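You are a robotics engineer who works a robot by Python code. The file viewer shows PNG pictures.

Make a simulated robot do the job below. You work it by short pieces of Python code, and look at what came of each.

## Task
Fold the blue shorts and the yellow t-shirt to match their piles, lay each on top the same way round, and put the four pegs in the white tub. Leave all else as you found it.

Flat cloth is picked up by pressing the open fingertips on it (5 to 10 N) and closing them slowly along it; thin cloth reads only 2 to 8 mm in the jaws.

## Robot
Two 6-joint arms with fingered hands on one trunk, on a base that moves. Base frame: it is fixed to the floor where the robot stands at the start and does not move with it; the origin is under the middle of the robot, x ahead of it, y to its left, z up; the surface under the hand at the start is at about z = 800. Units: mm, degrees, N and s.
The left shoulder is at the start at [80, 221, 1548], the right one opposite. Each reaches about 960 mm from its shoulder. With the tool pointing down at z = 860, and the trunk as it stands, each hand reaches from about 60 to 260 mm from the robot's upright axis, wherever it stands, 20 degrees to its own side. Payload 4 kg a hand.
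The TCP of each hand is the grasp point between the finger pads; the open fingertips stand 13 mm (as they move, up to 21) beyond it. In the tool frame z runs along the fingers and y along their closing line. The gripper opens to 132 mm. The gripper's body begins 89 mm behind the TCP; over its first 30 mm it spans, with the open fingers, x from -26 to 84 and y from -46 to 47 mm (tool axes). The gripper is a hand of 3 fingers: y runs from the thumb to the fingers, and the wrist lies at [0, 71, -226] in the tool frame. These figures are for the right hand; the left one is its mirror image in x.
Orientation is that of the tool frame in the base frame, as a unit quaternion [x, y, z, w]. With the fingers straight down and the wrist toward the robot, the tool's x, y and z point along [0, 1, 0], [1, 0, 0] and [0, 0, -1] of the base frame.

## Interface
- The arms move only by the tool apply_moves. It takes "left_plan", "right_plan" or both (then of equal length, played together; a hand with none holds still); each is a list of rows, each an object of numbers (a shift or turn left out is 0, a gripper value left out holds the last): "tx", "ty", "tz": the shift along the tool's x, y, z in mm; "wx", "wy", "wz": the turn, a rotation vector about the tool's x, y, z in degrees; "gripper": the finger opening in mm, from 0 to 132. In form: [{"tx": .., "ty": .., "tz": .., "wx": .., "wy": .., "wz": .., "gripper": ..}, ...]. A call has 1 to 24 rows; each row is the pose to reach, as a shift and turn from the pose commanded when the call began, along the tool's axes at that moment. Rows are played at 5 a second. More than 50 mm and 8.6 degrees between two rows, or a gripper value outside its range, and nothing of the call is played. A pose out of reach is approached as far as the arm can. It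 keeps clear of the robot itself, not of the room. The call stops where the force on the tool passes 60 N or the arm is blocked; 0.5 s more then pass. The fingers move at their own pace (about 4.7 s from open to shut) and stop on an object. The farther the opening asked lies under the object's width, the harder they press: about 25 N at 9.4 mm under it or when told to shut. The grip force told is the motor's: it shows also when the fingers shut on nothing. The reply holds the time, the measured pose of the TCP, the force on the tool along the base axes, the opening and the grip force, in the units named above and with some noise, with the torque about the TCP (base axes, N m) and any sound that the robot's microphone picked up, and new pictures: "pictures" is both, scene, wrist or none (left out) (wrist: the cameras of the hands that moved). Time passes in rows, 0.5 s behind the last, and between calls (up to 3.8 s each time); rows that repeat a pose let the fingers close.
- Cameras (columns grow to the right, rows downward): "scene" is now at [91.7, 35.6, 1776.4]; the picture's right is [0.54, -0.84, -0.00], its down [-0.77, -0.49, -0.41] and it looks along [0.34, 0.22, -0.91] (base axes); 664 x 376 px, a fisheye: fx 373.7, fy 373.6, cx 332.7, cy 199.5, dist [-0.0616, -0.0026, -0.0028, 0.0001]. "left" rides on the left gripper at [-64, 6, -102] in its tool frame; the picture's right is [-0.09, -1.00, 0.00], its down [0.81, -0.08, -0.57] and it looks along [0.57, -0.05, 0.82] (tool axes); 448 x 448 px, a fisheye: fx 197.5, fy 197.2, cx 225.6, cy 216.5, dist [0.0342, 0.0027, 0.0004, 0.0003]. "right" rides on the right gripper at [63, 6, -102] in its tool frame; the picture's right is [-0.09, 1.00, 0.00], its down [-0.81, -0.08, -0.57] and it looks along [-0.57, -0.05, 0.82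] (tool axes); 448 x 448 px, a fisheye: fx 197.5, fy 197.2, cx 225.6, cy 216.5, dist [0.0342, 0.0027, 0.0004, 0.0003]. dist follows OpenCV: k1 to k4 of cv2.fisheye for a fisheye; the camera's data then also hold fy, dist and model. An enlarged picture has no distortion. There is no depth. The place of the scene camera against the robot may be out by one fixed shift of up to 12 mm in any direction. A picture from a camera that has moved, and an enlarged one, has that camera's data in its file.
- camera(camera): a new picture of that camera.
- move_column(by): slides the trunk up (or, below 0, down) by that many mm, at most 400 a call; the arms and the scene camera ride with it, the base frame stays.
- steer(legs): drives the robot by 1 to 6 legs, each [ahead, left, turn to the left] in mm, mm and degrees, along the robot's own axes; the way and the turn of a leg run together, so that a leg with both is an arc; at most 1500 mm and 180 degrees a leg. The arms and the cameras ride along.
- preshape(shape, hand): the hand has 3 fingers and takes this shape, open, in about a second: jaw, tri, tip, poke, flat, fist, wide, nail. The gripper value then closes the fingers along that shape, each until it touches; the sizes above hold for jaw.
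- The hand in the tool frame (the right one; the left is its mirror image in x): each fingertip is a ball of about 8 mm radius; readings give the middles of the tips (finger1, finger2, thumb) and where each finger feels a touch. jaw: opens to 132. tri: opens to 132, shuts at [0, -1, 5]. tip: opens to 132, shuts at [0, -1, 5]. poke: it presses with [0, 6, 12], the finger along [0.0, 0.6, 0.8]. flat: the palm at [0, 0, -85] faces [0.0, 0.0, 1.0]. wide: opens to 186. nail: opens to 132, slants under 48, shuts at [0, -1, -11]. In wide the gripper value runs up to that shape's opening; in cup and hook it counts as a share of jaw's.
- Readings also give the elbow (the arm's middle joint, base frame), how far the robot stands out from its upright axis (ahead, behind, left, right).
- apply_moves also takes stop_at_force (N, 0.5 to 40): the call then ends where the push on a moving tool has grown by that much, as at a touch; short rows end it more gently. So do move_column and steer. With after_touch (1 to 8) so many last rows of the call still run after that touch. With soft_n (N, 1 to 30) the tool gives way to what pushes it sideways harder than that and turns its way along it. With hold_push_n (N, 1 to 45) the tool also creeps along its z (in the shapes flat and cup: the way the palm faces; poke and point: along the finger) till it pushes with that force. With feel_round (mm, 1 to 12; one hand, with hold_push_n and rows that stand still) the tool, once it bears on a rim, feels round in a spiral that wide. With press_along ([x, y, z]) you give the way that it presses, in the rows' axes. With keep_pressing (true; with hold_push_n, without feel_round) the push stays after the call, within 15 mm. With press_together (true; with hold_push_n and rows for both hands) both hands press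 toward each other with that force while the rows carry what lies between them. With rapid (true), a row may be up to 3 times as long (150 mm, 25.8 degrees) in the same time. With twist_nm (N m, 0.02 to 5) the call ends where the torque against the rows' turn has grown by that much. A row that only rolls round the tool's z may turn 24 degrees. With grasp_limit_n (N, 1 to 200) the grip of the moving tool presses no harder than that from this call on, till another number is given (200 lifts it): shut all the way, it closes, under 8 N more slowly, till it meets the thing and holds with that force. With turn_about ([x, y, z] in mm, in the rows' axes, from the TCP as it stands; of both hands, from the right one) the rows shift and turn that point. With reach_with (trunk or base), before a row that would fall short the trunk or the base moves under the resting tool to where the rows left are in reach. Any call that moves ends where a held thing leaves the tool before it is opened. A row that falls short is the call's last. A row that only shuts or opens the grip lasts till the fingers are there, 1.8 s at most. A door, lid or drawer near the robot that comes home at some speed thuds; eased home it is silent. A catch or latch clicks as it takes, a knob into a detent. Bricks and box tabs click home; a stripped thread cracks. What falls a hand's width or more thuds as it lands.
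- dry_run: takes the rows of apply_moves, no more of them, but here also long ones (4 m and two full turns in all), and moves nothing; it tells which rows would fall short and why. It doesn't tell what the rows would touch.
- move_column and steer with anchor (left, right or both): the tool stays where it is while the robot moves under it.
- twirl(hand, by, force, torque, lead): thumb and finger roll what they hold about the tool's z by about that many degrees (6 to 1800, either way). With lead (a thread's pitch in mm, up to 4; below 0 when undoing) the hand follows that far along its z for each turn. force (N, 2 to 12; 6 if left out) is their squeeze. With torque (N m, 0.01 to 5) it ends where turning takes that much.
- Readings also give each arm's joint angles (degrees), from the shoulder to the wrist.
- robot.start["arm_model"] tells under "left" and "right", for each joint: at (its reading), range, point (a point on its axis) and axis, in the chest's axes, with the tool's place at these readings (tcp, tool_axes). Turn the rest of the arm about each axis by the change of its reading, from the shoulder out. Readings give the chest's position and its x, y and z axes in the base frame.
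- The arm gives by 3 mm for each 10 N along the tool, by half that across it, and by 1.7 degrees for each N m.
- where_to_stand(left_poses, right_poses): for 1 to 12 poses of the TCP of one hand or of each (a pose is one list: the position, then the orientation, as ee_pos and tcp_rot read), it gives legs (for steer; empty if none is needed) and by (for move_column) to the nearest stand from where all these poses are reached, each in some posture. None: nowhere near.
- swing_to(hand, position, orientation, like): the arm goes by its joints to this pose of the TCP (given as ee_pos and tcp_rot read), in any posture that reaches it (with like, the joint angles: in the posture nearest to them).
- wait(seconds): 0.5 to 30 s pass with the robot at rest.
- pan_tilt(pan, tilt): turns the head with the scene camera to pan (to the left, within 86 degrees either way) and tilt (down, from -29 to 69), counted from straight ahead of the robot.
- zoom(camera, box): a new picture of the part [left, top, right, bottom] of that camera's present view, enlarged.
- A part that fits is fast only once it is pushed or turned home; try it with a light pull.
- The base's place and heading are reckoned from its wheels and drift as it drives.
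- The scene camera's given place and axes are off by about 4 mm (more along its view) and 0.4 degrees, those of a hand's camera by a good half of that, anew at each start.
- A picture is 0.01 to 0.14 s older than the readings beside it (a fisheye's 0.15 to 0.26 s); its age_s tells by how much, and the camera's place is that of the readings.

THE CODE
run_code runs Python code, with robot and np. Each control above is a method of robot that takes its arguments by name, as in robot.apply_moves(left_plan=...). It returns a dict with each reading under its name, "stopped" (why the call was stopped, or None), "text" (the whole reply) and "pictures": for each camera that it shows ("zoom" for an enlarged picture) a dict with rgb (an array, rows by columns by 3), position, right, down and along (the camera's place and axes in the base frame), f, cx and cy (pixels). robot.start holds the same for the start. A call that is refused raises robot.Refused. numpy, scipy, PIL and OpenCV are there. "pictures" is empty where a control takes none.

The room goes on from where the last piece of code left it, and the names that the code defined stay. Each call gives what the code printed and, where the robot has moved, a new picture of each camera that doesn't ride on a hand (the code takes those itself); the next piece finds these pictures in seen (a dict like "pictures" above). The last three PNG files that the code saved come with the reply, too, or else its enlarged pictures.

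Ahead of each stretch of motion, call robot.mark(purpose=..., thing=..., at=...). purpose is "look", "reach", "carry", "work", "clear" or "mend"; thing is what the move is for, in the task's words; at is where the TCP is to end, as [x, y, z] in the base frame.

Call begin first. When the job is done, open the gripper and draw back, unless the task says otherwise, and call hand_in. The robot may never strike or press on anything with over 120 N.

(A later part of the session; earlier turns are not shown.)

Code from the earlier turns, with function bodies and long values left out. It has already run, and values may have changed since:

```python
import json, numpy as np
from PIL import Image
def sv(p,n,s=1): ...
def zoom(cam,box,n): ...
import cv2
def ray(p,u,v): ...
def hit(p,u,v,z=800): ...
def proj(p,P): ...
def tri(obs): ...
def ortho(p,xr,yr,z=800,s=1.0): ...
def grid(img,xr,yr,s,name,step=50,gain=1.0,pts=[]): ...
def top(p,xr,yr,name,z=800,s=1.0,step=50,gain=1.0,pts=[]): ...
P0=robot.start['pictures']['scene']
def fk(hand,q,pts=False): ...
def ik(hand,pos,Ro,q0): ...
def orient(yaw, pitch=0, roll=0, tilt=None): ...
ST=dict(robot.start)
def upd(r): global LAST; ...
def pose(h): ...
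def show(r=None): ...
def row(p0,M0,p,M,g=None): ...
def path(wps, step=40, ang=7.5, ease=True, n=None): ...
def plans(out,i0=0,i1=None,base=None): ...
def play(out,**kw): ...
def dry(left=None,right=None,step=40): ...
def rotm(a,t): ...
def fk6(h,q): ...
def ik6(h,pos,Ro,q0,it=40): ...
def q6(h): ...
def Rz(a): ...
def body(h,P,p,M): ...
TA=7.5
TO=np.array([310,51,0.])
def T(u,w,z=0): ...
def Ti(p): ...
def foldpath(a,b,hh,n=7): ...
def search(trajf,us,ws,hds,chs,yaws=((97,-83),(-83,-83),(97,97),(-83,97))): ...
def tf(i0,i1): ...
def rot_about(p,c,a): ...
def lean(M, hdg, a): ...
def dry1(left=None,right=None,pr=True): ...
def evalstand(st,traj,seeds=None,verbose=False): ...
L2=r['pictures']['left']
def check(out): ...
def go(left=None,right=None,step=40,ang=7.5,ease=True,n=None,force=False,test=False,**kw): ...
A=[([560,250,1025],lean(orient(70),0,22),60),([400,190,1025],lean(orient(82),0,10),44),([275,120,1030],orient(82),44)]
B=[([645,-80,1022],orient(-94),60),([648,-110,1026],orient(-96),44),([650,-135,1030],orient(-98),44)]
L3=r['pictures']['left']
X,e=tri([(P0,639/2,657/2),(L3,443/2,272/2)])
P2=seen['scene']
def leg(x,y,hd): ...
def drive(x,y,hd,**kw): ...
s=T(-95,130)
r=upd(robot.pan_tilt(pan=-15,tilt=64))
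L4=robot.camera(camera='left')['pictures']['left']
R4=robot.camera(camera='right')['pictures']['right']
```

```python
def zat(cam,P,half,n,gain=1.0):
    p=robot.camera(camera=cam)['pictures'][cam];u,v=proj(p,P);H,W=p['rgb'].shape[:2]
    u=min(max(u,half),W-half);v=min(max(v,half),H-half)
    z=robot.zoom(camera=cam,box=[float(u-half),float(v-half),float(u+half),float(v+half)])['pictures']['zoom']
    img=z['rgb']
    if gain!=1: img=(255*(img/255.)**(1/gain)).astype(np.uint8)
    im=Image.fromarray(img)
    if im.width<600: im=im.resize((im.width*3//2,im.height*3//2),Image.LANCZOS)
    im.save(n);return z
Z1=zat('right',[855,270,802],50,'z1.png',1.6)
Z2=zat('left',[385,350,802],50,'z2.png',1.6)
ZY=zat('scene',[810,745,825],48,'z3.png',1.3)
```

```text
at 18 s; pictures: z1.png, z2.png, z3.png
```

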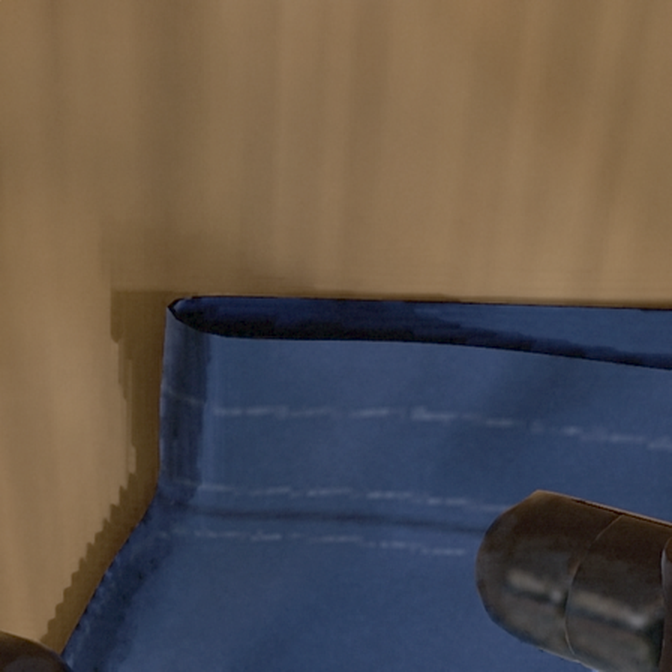

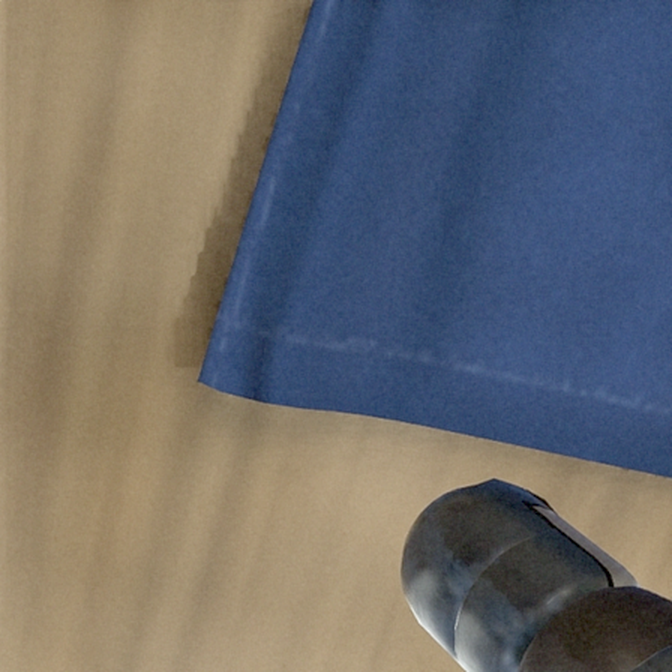

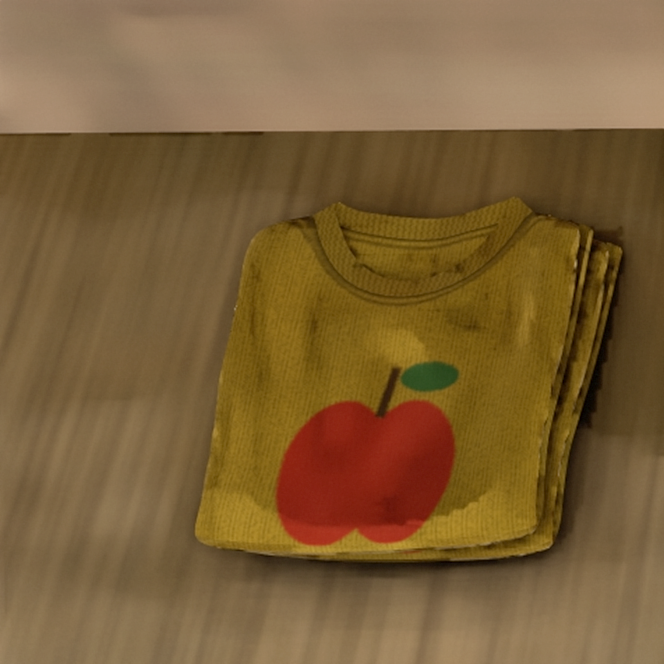

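```python
gL=np.array([402,343,0.]);gR=np.array([846,268,0.])
robot.mark(purpose='reach',thing='blue shorts',at=[402,343,816])
r=go(left=[(gL+[0,0,860],orient(97)),(gL+[0,0,826],orient(97))],right=[(gR+[0,0,860],orient(-83)),(gR+[0,0,826],orient(-83))],step=30);show()
def still(hs,n,g=None):
    return {h+'_plan':[({} if g is None else {'gripper':float(g[i] if hasattr(g,'__len__') else g)}) or {'tz':0.0} for i in range(n)] for h in hs}
r=upd(robot.apply_moves(**still(['left','right'],6),hold_push_n=7,pictures='wrist'));show();print(r['text'])
def two(r,n='w.png',gain=1.4,s=1.6):
    ims=[r['pictures'][h]['rgb'] for h in('left','right') if h in r['pictures']]
    img=np.hstack(ims);img=(255*(img/255.)**(1/gain)).astype(np.uint8)
    im=Image.fromarray(img);im.resize((int(im.width*s),int(im.height*s)),Image.LANCZOS).save(n)
two(r)
```

```text
left [402.  343.6 825.7] yaw 97 z [ 0.01  0.   -1.  ] F [0.1, 0.2, 0.9] w 44.2 g 0.1 q [-19, -28, 0, 115, 40, -85, 91]
right [846.8 268.4 825.6] yaw -83 z [-0.    0.01 -1.  ] F [-0.6, -0.3, 1.0] w 42.6 g 0.0 q [0, 27, 0, 54, 41, -73, 96]
t 20.7 base [204.3, 167.0, 21.9] chest 1458.1 stopped: None
   left joints allow a turn about the tool's z of [50.0, -60.0]
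   right joints allow a turn about the tool's z of [60.0, -40.0]
left [402.6 343.1 815.4] yaw 97 z [ 0.01  0.   -1.  ] F [-0.6, 0.8, 7.0] w 44.6 g 0.1 q [-19, -27, 0, 112, 40, -84, 90]
right [846.9 268.3 817.5] yaw -83 z [-0.    0.01 -1.  ] F [-1.6, -0.3, 2.4] w 42.9 g 0.1 q [0, 28, 0, 51, 41, -72, 95]
t 22.2 base [204.3, 167.0, 21.9] chest 1458.3 stopped: None
   left_mean force [0.03, 0.39, 1.43]
   right_mean force [-0.92, 0.09, 1.13]
   left joints allow a turn about the tool's z of [50.0, -60.0]
   right joints allow a turn about the tool's z of [60.0, -40.0]
clock: 22.2
left_ee_pos: [402.6, 343.1, 815.4]
left_tcp_rot: [-0.061, 0.998, 0.0, 0.003]
left_force: [-0.6, 0.8, 7.0]
left_mean force: [0.03, 0.39, 1.43]
left_torque: [-0.31, -0.01, -0.02]
left_grip_width: 44.6
left_grasp_force: 0.1
left_shape: jaw
left_fingertips: [[-11.6, 29.9, 5.1], [11.1, 29.2, 4.7], [0.0, -31.0, 4.6]]
left_joint angles: [-18.7, -27.3, 0.0, 112.5, 40.2, -83.5, 89.6]
left_elbow: [53.9, 395.0, 1108.0]
right_ee_pos: [846.9, 268.3, 817.5]
right_tcp_rot: [0.998, 0.06, -0.001, -0.003]
right_force: [-1.6, -0.3, 2.4]
right_mean force: [-0.92, 0.09, 1.13]
right_torque: [-0.07, -0.28, -0.03]
right_grip_width: 42.9
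right_grasp_force: 0.1
right_shape: jaw
right_fingertips: [[10.7, 29.5, 5.1], [-12.3, 30.4, 4.3], [-0.5, -30.7, 4.0]]
right_joint angles: [-0.5, 28.0, 0.0, 51.1, 41.0, -71.8, 94.7]
right_elbow: [550.0, 72.0, 1145.0]
left joints allow a turn about the tool's z of: [50.0, -60.0]
right joints allow a turn about the tool's z of: [60.0, -40.0]
trunk travel left (down, up): [-711.0, 129.0]
robot x, y, heading: [204.3, 167.0, 21.9]
stands out: [720.0, 290.0, 330.0, 290.0]
chest position: [202.1, 168.0, 1458.3]
chest axes: [[0.9284, 0.3717, -0.0013], [-0.3717, 0.9284, 0.0001], [0.0012, 0.0004, 1.0]]
head pan, tilt: [-15.1, 64.0]
at 22 s; pictures: scene, w.png
```

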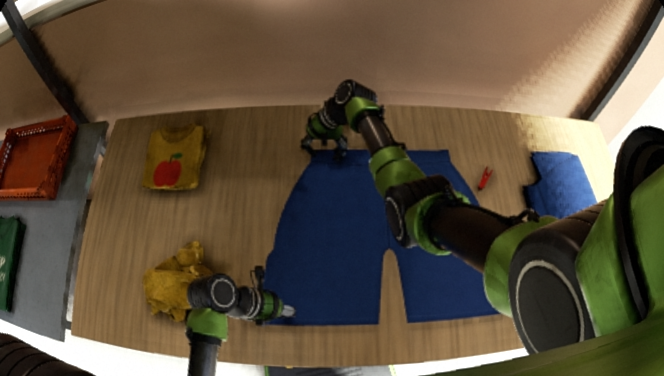

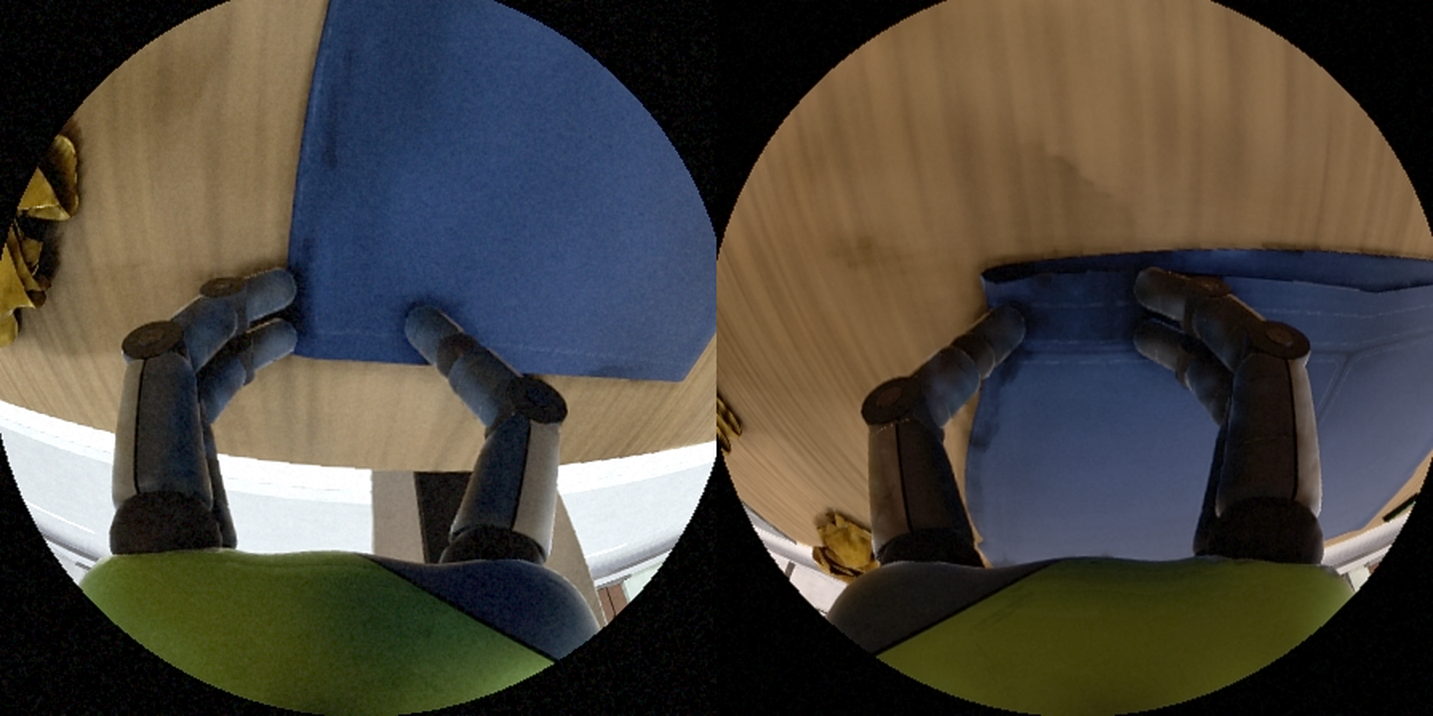

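```python
robot.mark(purpose='work',thing='blue shorts',at=[402,343,815])
g=[44,44,44,39,35,31,27,23,19,15,11,6,0,0,0]
kw=still(['left','right'],len(g),g)
for i in range(3):
    kw['left_plan'][i]={'tz':0.};kw['right_plan'][i]={'tz':0.}
r=upd(robot.apply_moves(**kw,hold_push_n=7,pictures='wrist'));show();two(r)
print(ST['left_fingertips'],ST['right_fingertips'])
```

```text
left [402.7 344.  812.4] yaw 97 z [ 0.01  0.   -1.  ] F [0.5, 1.3, 6.7] w 10.9 g 25.5 q [-19, -27, 0, 112, 40, -83, 89]
right [847.6 267.9 814.5] yaw -83 z [-0.  0. -1.] F [-1.6, -1.8, 6.8] w 12.2 g 24.5 q [0, 28, 0, 50, 41, -71, 94]
t 27.9 base [204.3, 167.0, 21.9] chest 1458.2 stopped: None
   left_mean force [0.33, 0.6, 6.33]
   left_touch [[-9.1, 7.1, 13.2], None, None]
   right_mean force [-1.47, -0.89, 6.31]
   left joints allow a turn about the tool's z of [50.0, -60.0]
   right joints allow a turn about the tool's z of [60.0, -40.0]
[[-12.2, 8.6, 4.2], [12.8, 9.2, 3.1], [-0.1, -7.5, -0.8]] [[11.4, 10.6, 2.9], [-12.0, 9.3, 2.9], [0.4, -9.0, 1.3]]
at 28 s; pictures: scene, w.png
```

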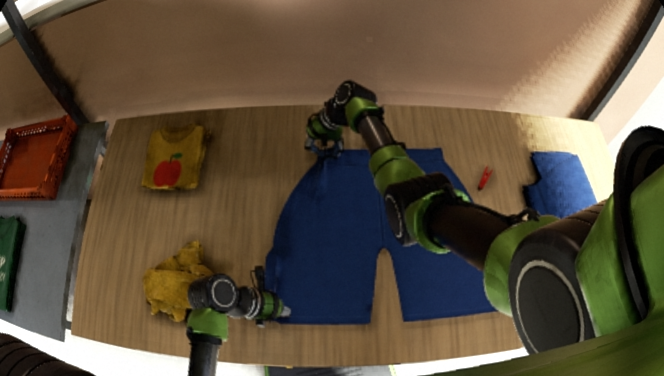

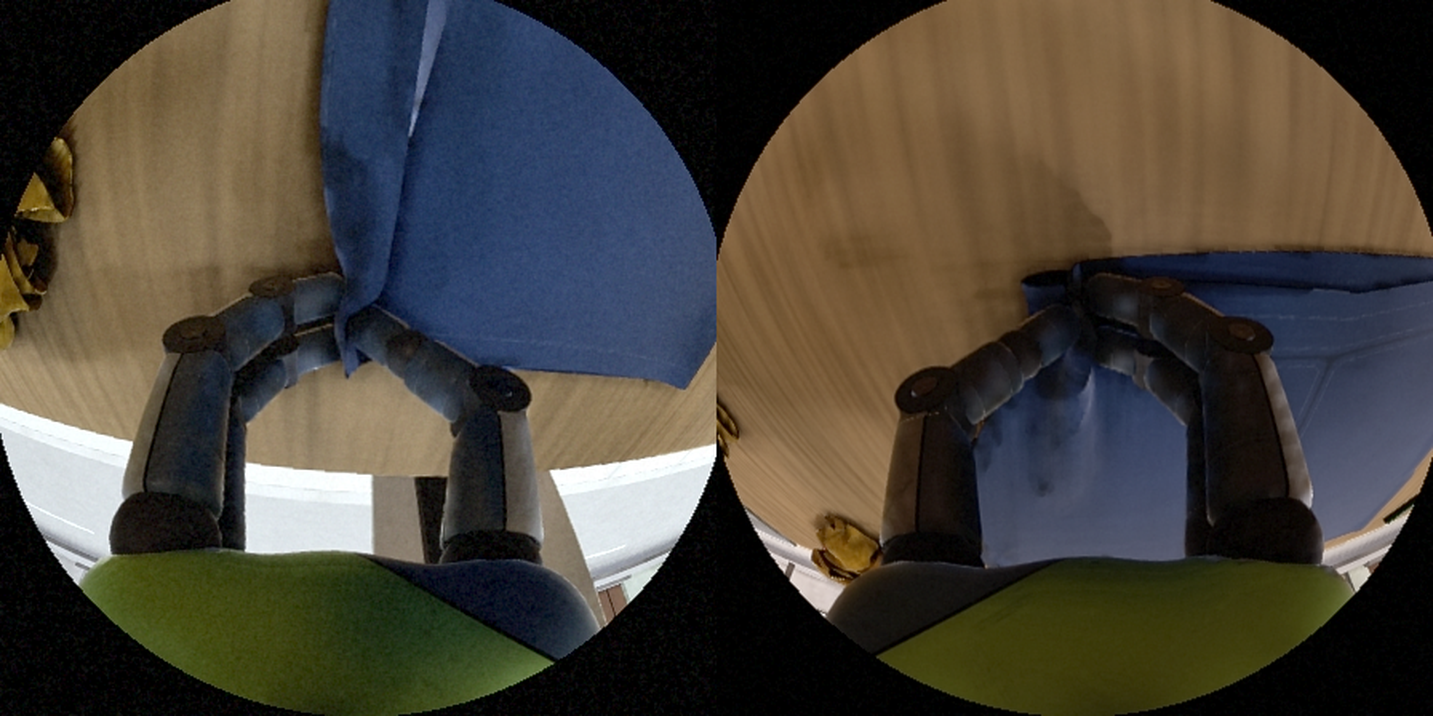

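```python
def topT(p,ur,wr,name,z=803,s=1.0,step=50,gain=1.4,pts=[]):
    us=np.arange(ur[1],ur[0],-1/s);ws=np.arange(wr[1],wr[0],-1/s)
    U,W=np.meshgrid(us,ws,indexing='ij');P=np.stack([U,W,np.zeros_like(U)],-1)@Rz(TA).T+TO+[0,0,z]
    uv=proj(p,P).astype(np.float32);img=cv2.remap(p['rgb'],uv[...,0],uv[...,1],cv2.INTER_CUBIC)
    grid(img,ur,wr,s,name,step,gain,pts);return img
def cam(c): return robot.camera(camera=c)['pictures'][c]
def zbox(c,pts,pad=6):
    p=cam(c);uv=proj(p,np.array(pts,float));H,W=p['rgb'].shape[:2]
    b=[max(0,uv[:,0].min()-pad),max(0,uv[:,1].min()-pad),min(W,uv[:,0].max()+pad),min(H,uv[:,1].max()+pad)]
    return robot.zoom(camera=c,box=[float(x) for x in b])['pictures']['zoom']
def mapT(c,ur,wr,name,z=803,s=1.0,**kw):
    zp=zbox(c,[T(u,w,z) for u in np.linspace(*ur,3) for w in np.linspace(*wr,3)]);topT(zp,ur,wr,name,z,s,**kw);return zp
topT(seen['scene'],(-30,780),(-520,520),'t.png',s=1.2,pts=[Ti(pose('left')[0]),Ti(pose('right')[0])])
print(Ti(pose('left')[0]),Ti(pose('right')[0]))
```

```text
[130.15111297 278.39356636   0.        ] [561.31188857 144.87350949   0.        ]
at 28 s; pictures: t.png
```

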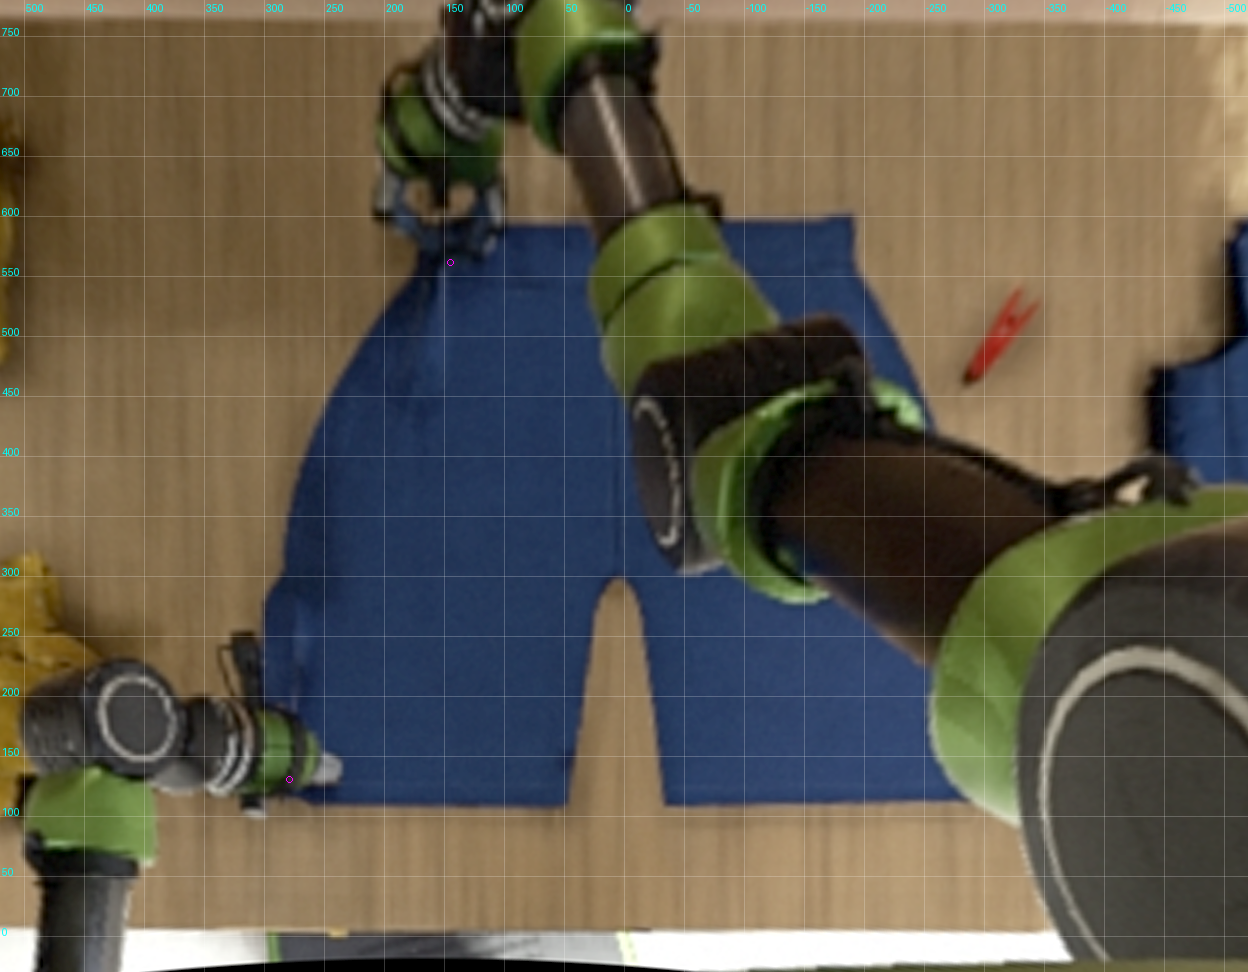

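```python
WC=-2;APEX=T(1031,WC);da=21.4
bx,by,bh=ST['robot x, y, heading'];s2=rot_about([bx,by,0],APEX,da);print(Ti(s2))
b={'left':[(T(130,-172,975),orient(97+10)),(T(130,-285,825),orient(97))],'right':[(T(561,-91,900),orient(-83+10)),(T(561,-160,825),orient(-83))]}
print(evalstand((s2[0],s2[1],bh+da,1458),b,verbose=True))
robot.mark(purpose='work',thing='blue shorts',at=list(T(130,168,975)))
r=go(left=[(T(130,268,840),orient(96)),(T(130,168,975),orient(87))],right=[(T(561,140,832),orient(-84)),(T(561,87,900),orient(-93))],step=20,pictures='wrist');show();two(r)
```

```text
[ -60.11948475 -289.11484525    0.        ]
0 left [-45. -18. 133.  38. -98. 120.] 0.0 elbow z 1090
0 right [  5.  20.  76.  37. -82. 111.] 0.4 elbow z 1121
1 left [-66. -13. 103.  36. -72. 114.] 0.0 elbow z 1084
1 right [ 12.  14.  73.  38. -72. 108.] 0.3 elbow z 1104
(0.4, 83, 54, 12)
left [417.4 234.2 973.2] yaw 87 z [-0.01  0.   -1.  ] F [0.9, 0.4, -0.6] w 10.2 g 25.7 q [-45, -18, 0, 133, 38, -97, 121]
right [853.8 210.6 897.3] yaw -93 z [-0. -0. -1.] F [-1.3, 0.1, 0.2] w 10.2 g 25.0 q [5, 21, 0, 76, 38, -83, 109]
t 30.5 base [204.3, 167.0, 21.9] chest 1458.1 stopped: None
   left joints allow a turn about the tool's z of [20.0, -50.0]
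   right joints allow a turn about the tool's z of [50.0, -60.0]
at 31 s; pictures: scene, w.png
```

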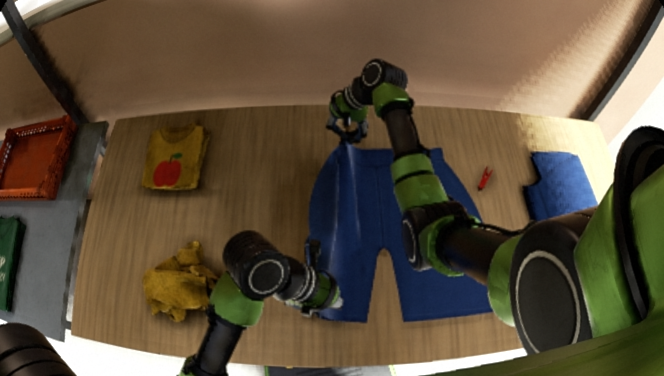

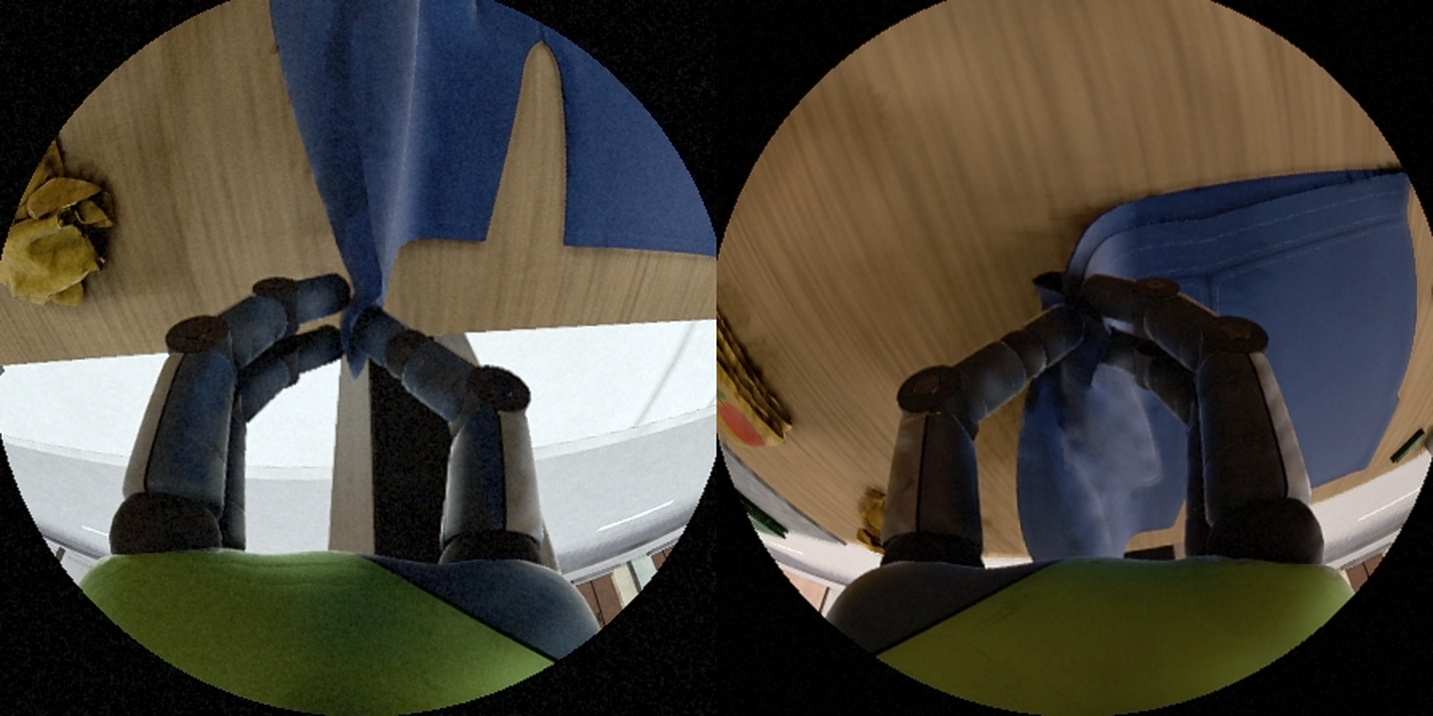

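```python
robot.mark(purpose='work',thing='blue shorts',at=list(T(130,-172,975)))
r=drive(s2[0],s2[1],bh+da);show()
def wr(n='w.png',**kw):
    r={'pictures':{'left':cam('left'),'right':cam('right')}};two(r,n,**kw);return r['pictures']
W=wr();print(Ti(pose('left')[0]),Ti(pose('right')[0]))
```

```text
leg [-151.4 -393.3   21.4]
left [459.1 -92.5 972.4] yaw 108 z [-0.01 -0.   -1.  ] F [0.6, 0.4, -0.4] w 10.2 g 25.3 q [-45, -18, 0, 133, 38, -97, 121]
right [875.9  41.7 897.4] yaw -72 z [ 0.   -0.01 -1.  ] F [-1.5, 0.4, 0.2] w 9.9 g 25.0 q [5, 21, 0, 76, 38, -83, 109]
t 33.5 base [279.7, -237.2, 42.4] chest 1458.1 stopped: None
[ 129.09392025 -161.73379287    0.        ] [559.84475346 -83.08520939   0.        ]
at 34 s; pictures: scene, w.png
```

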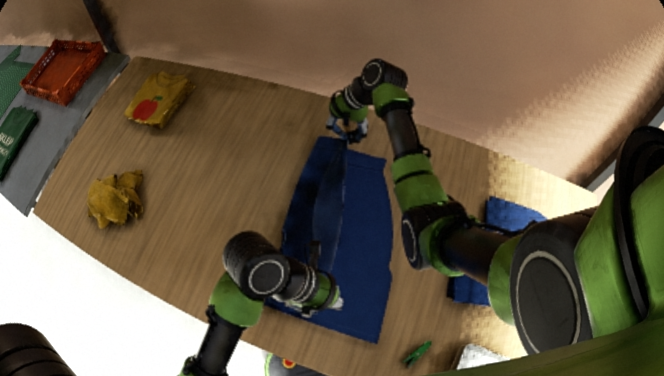

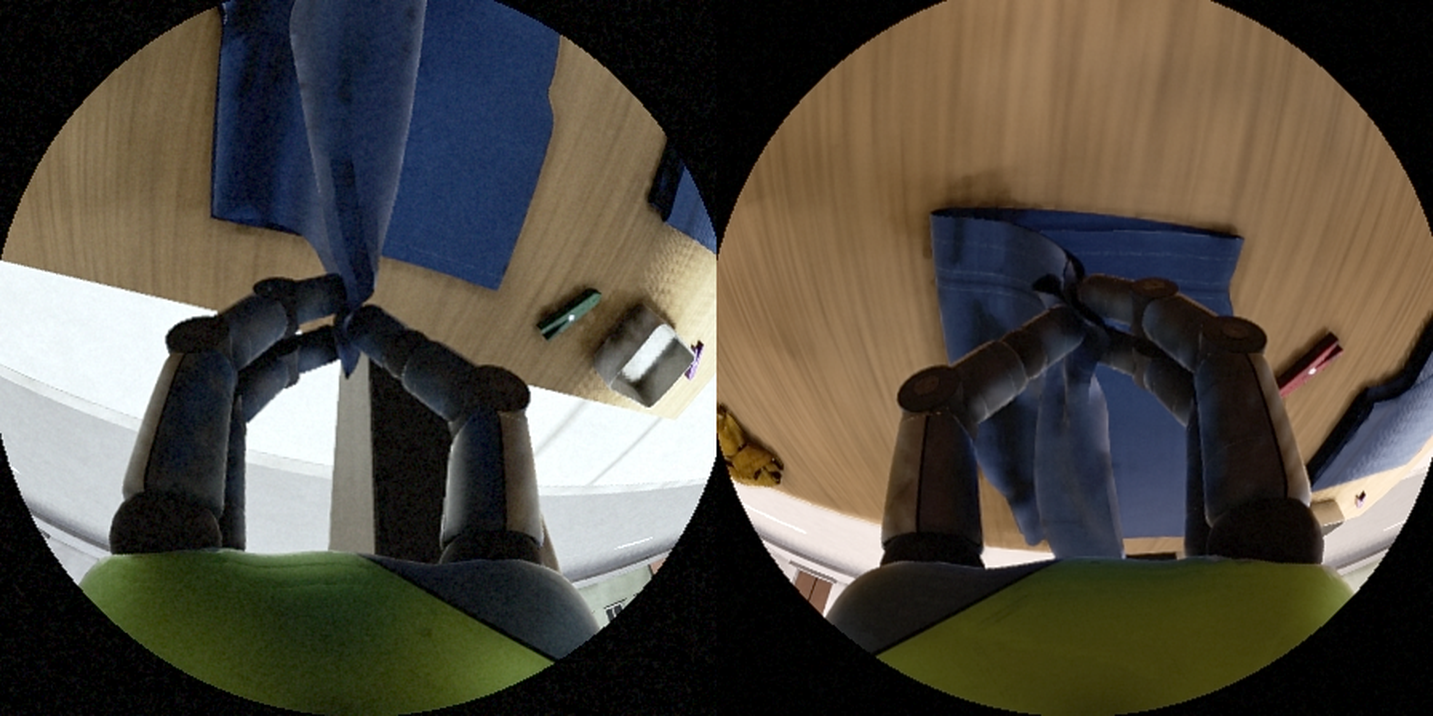

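```python
topT(W['left'],(20,400),(-420,80),'t.png',z=805,s=2,pts=[Ti(pose('left')[0])])
topT(W['right'],(380,680),(-350,100),'t2.png',z=805,s=2,pts=[Ti(pose('right')[0])])
```

```text
at 34 s; pictures: t.png, t2.png
```

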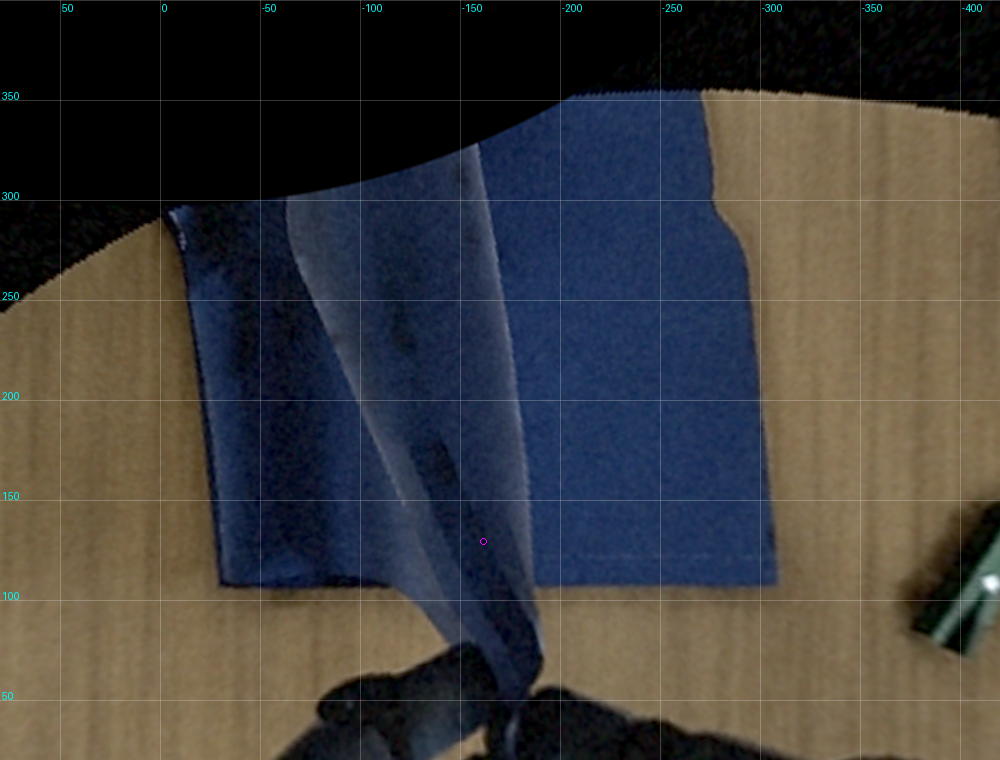

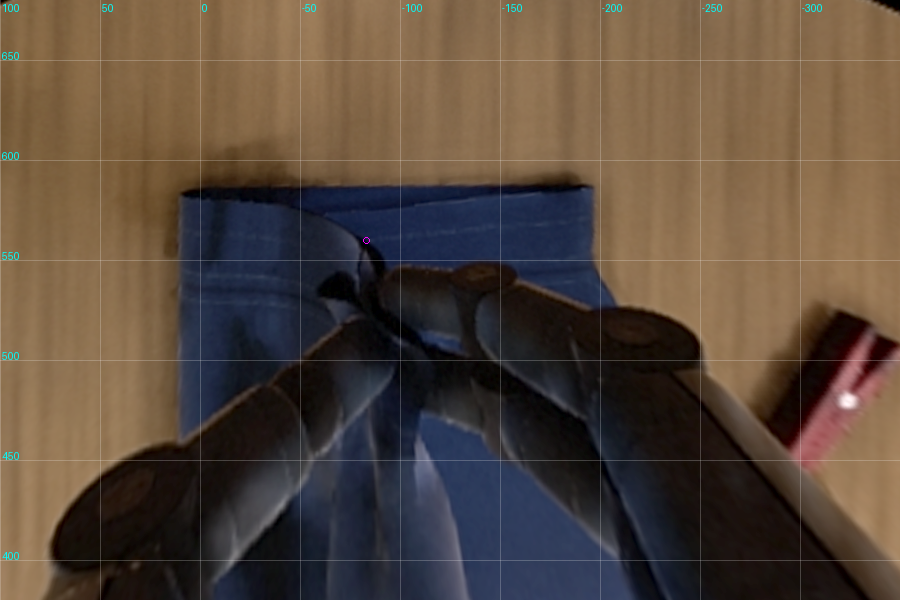

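```python
robot.mark(purpose='work',thing='blue shorts',at=list(T(130,-276,826)))
r=go(left=[(T(130,-235,900),orient(101)),(T(130,-276,828),orient(97))],right=[(T(561,-128,862),orient(-78)),(T(561,-158,828),orient(-83))],step=18,pictures='wrist');show();two(r)
```

```text
left [ 475.5 -207.6  827.7] yaw 97 z [-0.  0. -1.] F [1.1, 1.2, 0.2] w 10.2 g 25.6 q [-66, -12, 0, 104, 35, -72, 115]
right [887.  -33.9 828.2] yaw -83 z [-0.  0. -1.] F [-1.3, -0.1, 0.6] w 9.9 g 25.2 q [12, 14, 0, 74, 38, -74, 107]
t 37.5 base [279.8, -237.7, 42.4] chest 1458.1 stopped: None
   left joints allow a turn about the tool's z of [70.0, -40.0]
   right joints allow a turn about the tool's z of [50.0, -290.0]
at 37 s; pictures: scene, w.png
```

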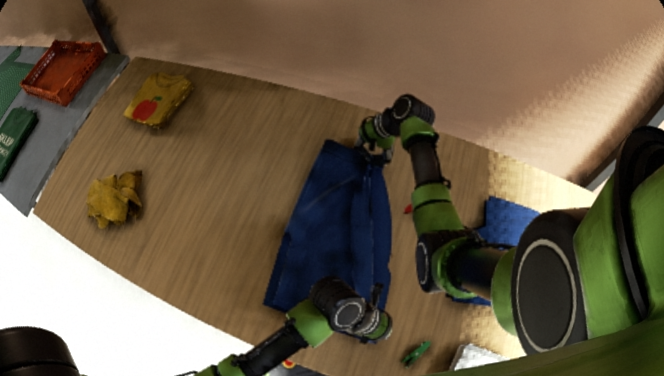

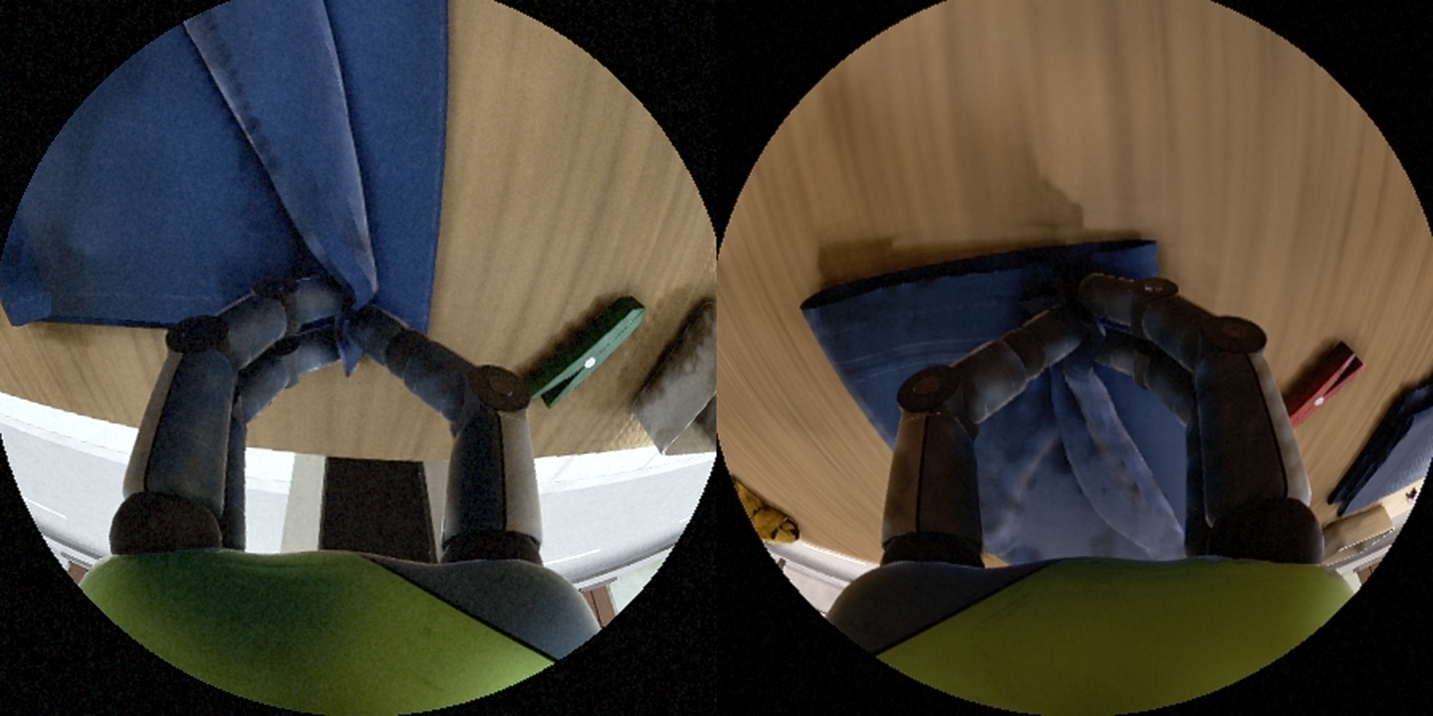

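```python
W=r['pictures']
topT(W['left'],(50,280),(-360,30),'t.png',z=808,s=2.5,pts=[Ti(pose('left')[0])],gain=1.7)
topT(W['right'],(400,630),(-300,60),'t2.png',z=808,s=2.5,pts=[Ti(pose('right')[0])],gain=1.9)
zp=mapT('scene',(50,640),(-380,60),'t3.png',z=808,s=1.5,gain=1.7)
```

```text
at 37 s; pictures: t.png, t2.png, t3.png
```

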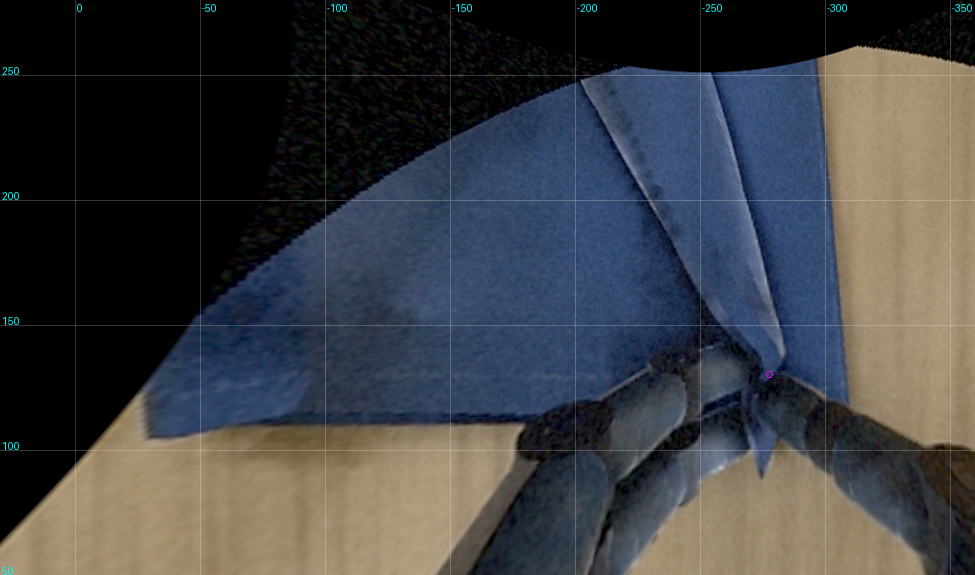

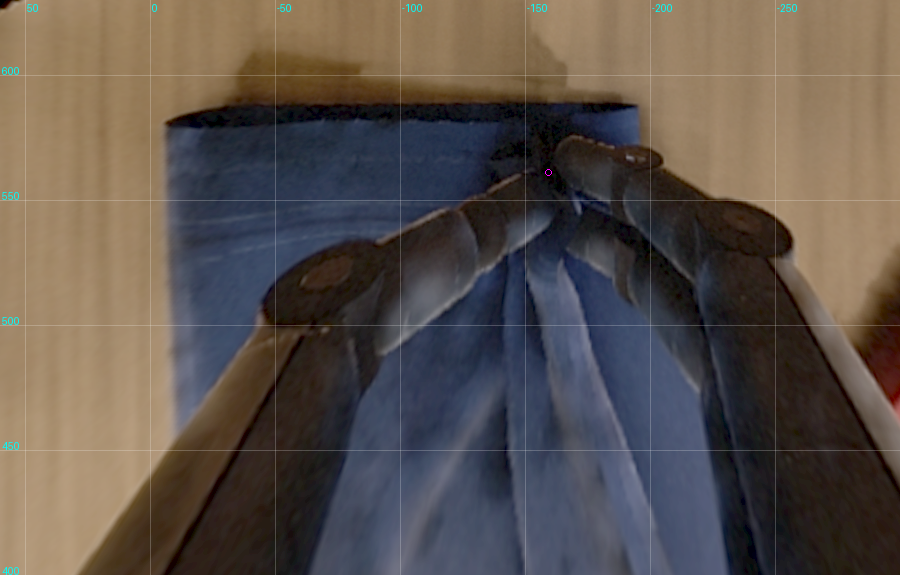

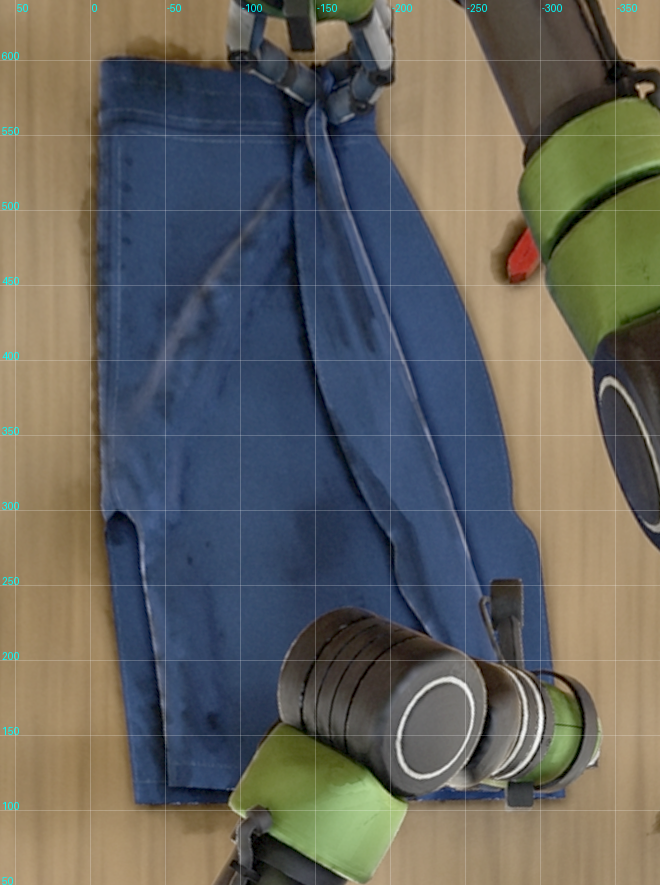

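```python
robot.mark(purpose='clear',thing='blue shorts',at=list(T(130,-325,870)))
def rows_abs(left=None,right=None,**kw):
    out={}
    if left is not None: out['left']=left
    if right is not None: out['right']=right
    ok,t=check(out)
    if not ok: raise Exception(t)
    return play(out,**kw)
seq=[(0,828,16),(0,828,22),(0,828,28),(-6,828,34),(-16,829,40),(-28,830,40),(-40,833,40),(-48,845,40),(-50,865,40),(-50,885,40)]
r=rows_abs(left=[(T(130,-277+d,z),orient(97),g) for d,z,g in seq],right=[(T(561,-158+d,z),orient(-83),g) for d,z,g in seq],pictures='wrist');show();two(r)
zp=mapT('scene',(50,640),(-380,60),'t3.png',z=808,s=1.5,gain=1.7)
```

```text
left [ 480.  -256.6  885. ] yaw 97 z [ 0. -0. -1.] F [0.5, 0.5, -0.3] w 38.6 g 0.0 q [-74, -8, 0, 110, 31, -76, 127]
right [893.4 -82.6 884.5] yaw -83 z [-0.  0. -1.] F [-0.2, -1.0, -0.3] w 39.9 g 0.0 q [18, 11, 0, 88, 38, -85, 109]
t 40.6 base [279.8, -237.7, 42.4] chest 1458.1 stopped: None
   left joints allow a turn about the tool's z of [60.0, -30.0]
   right joints allow a turn about the tool's z of [50.0, -50.0]
at 41 s; pictures: scene, w.png, t3.png
```

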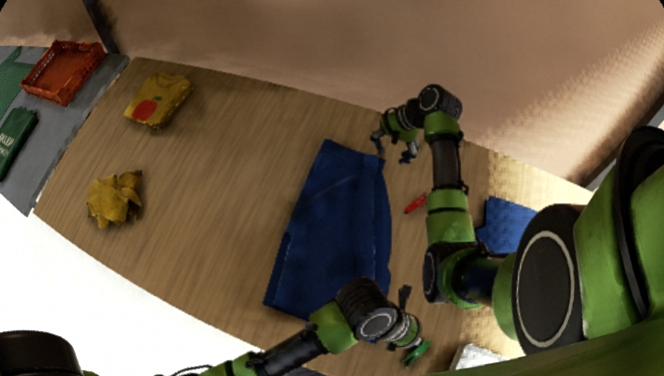

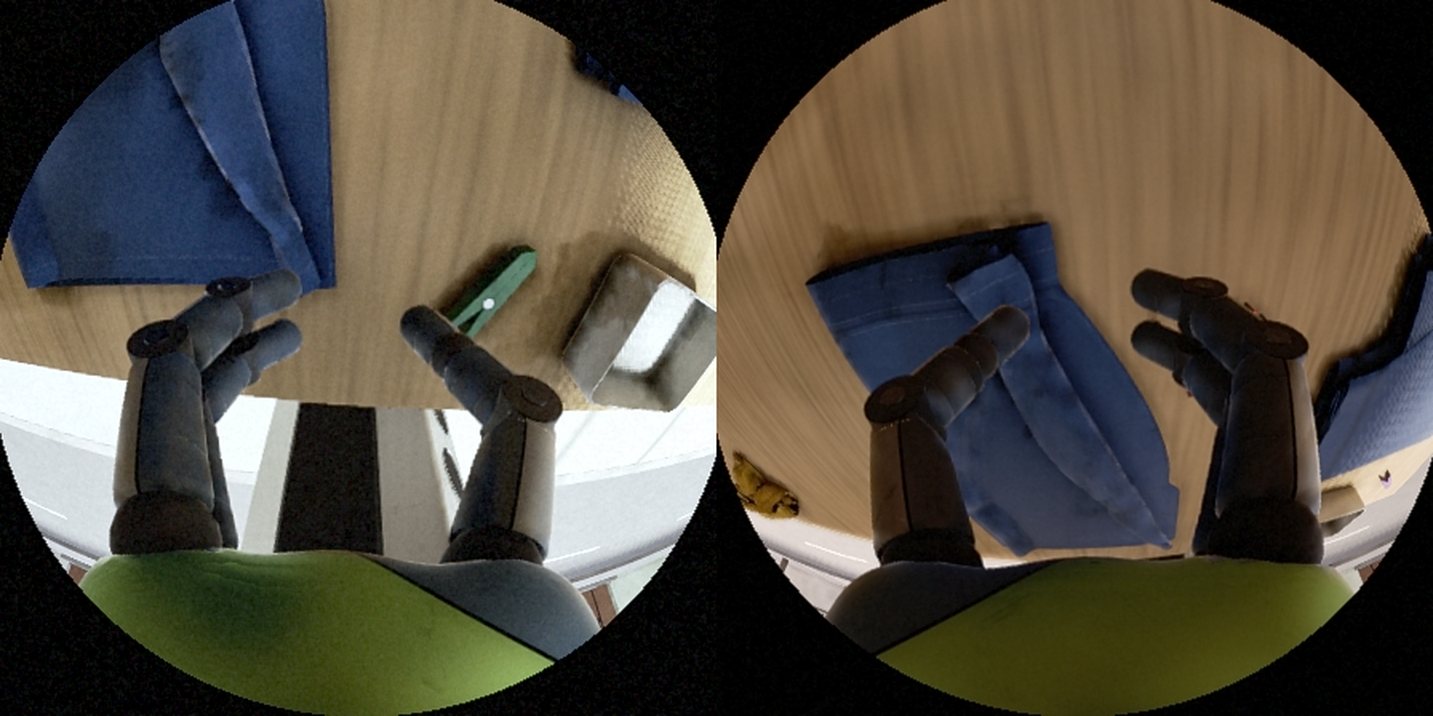

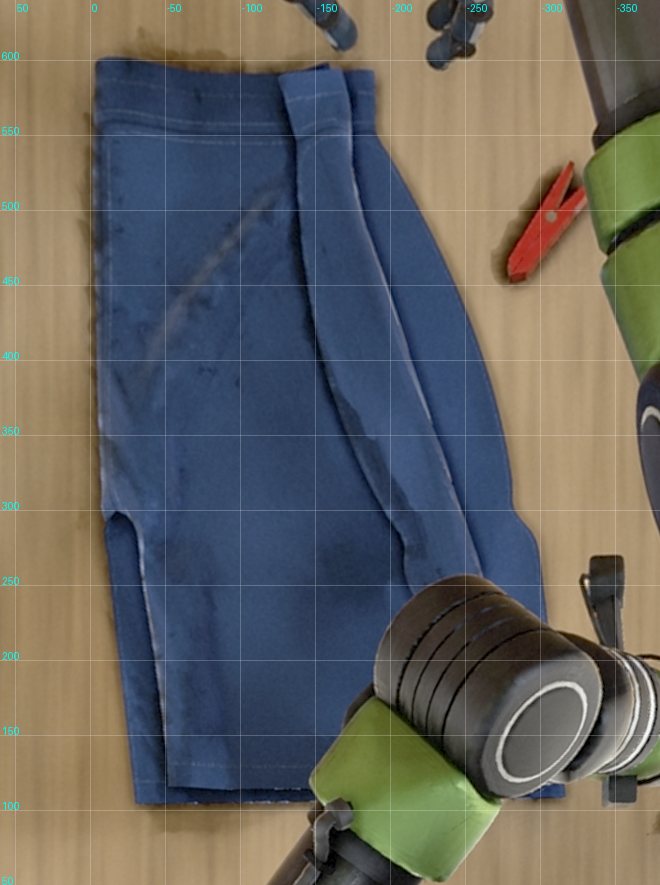

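```python
Z1=zat('left',T(190,-260,810),60,'z1.png',1.8)
Z2=zat('right',T(520,-165,810),60,'z2.png',1.9)
Z3=zat('scene',T(420,-190,810),45,'z3.png',1.7)
```

```text
at 41 s; pictures: z1.png, z2.png, z3.png
```

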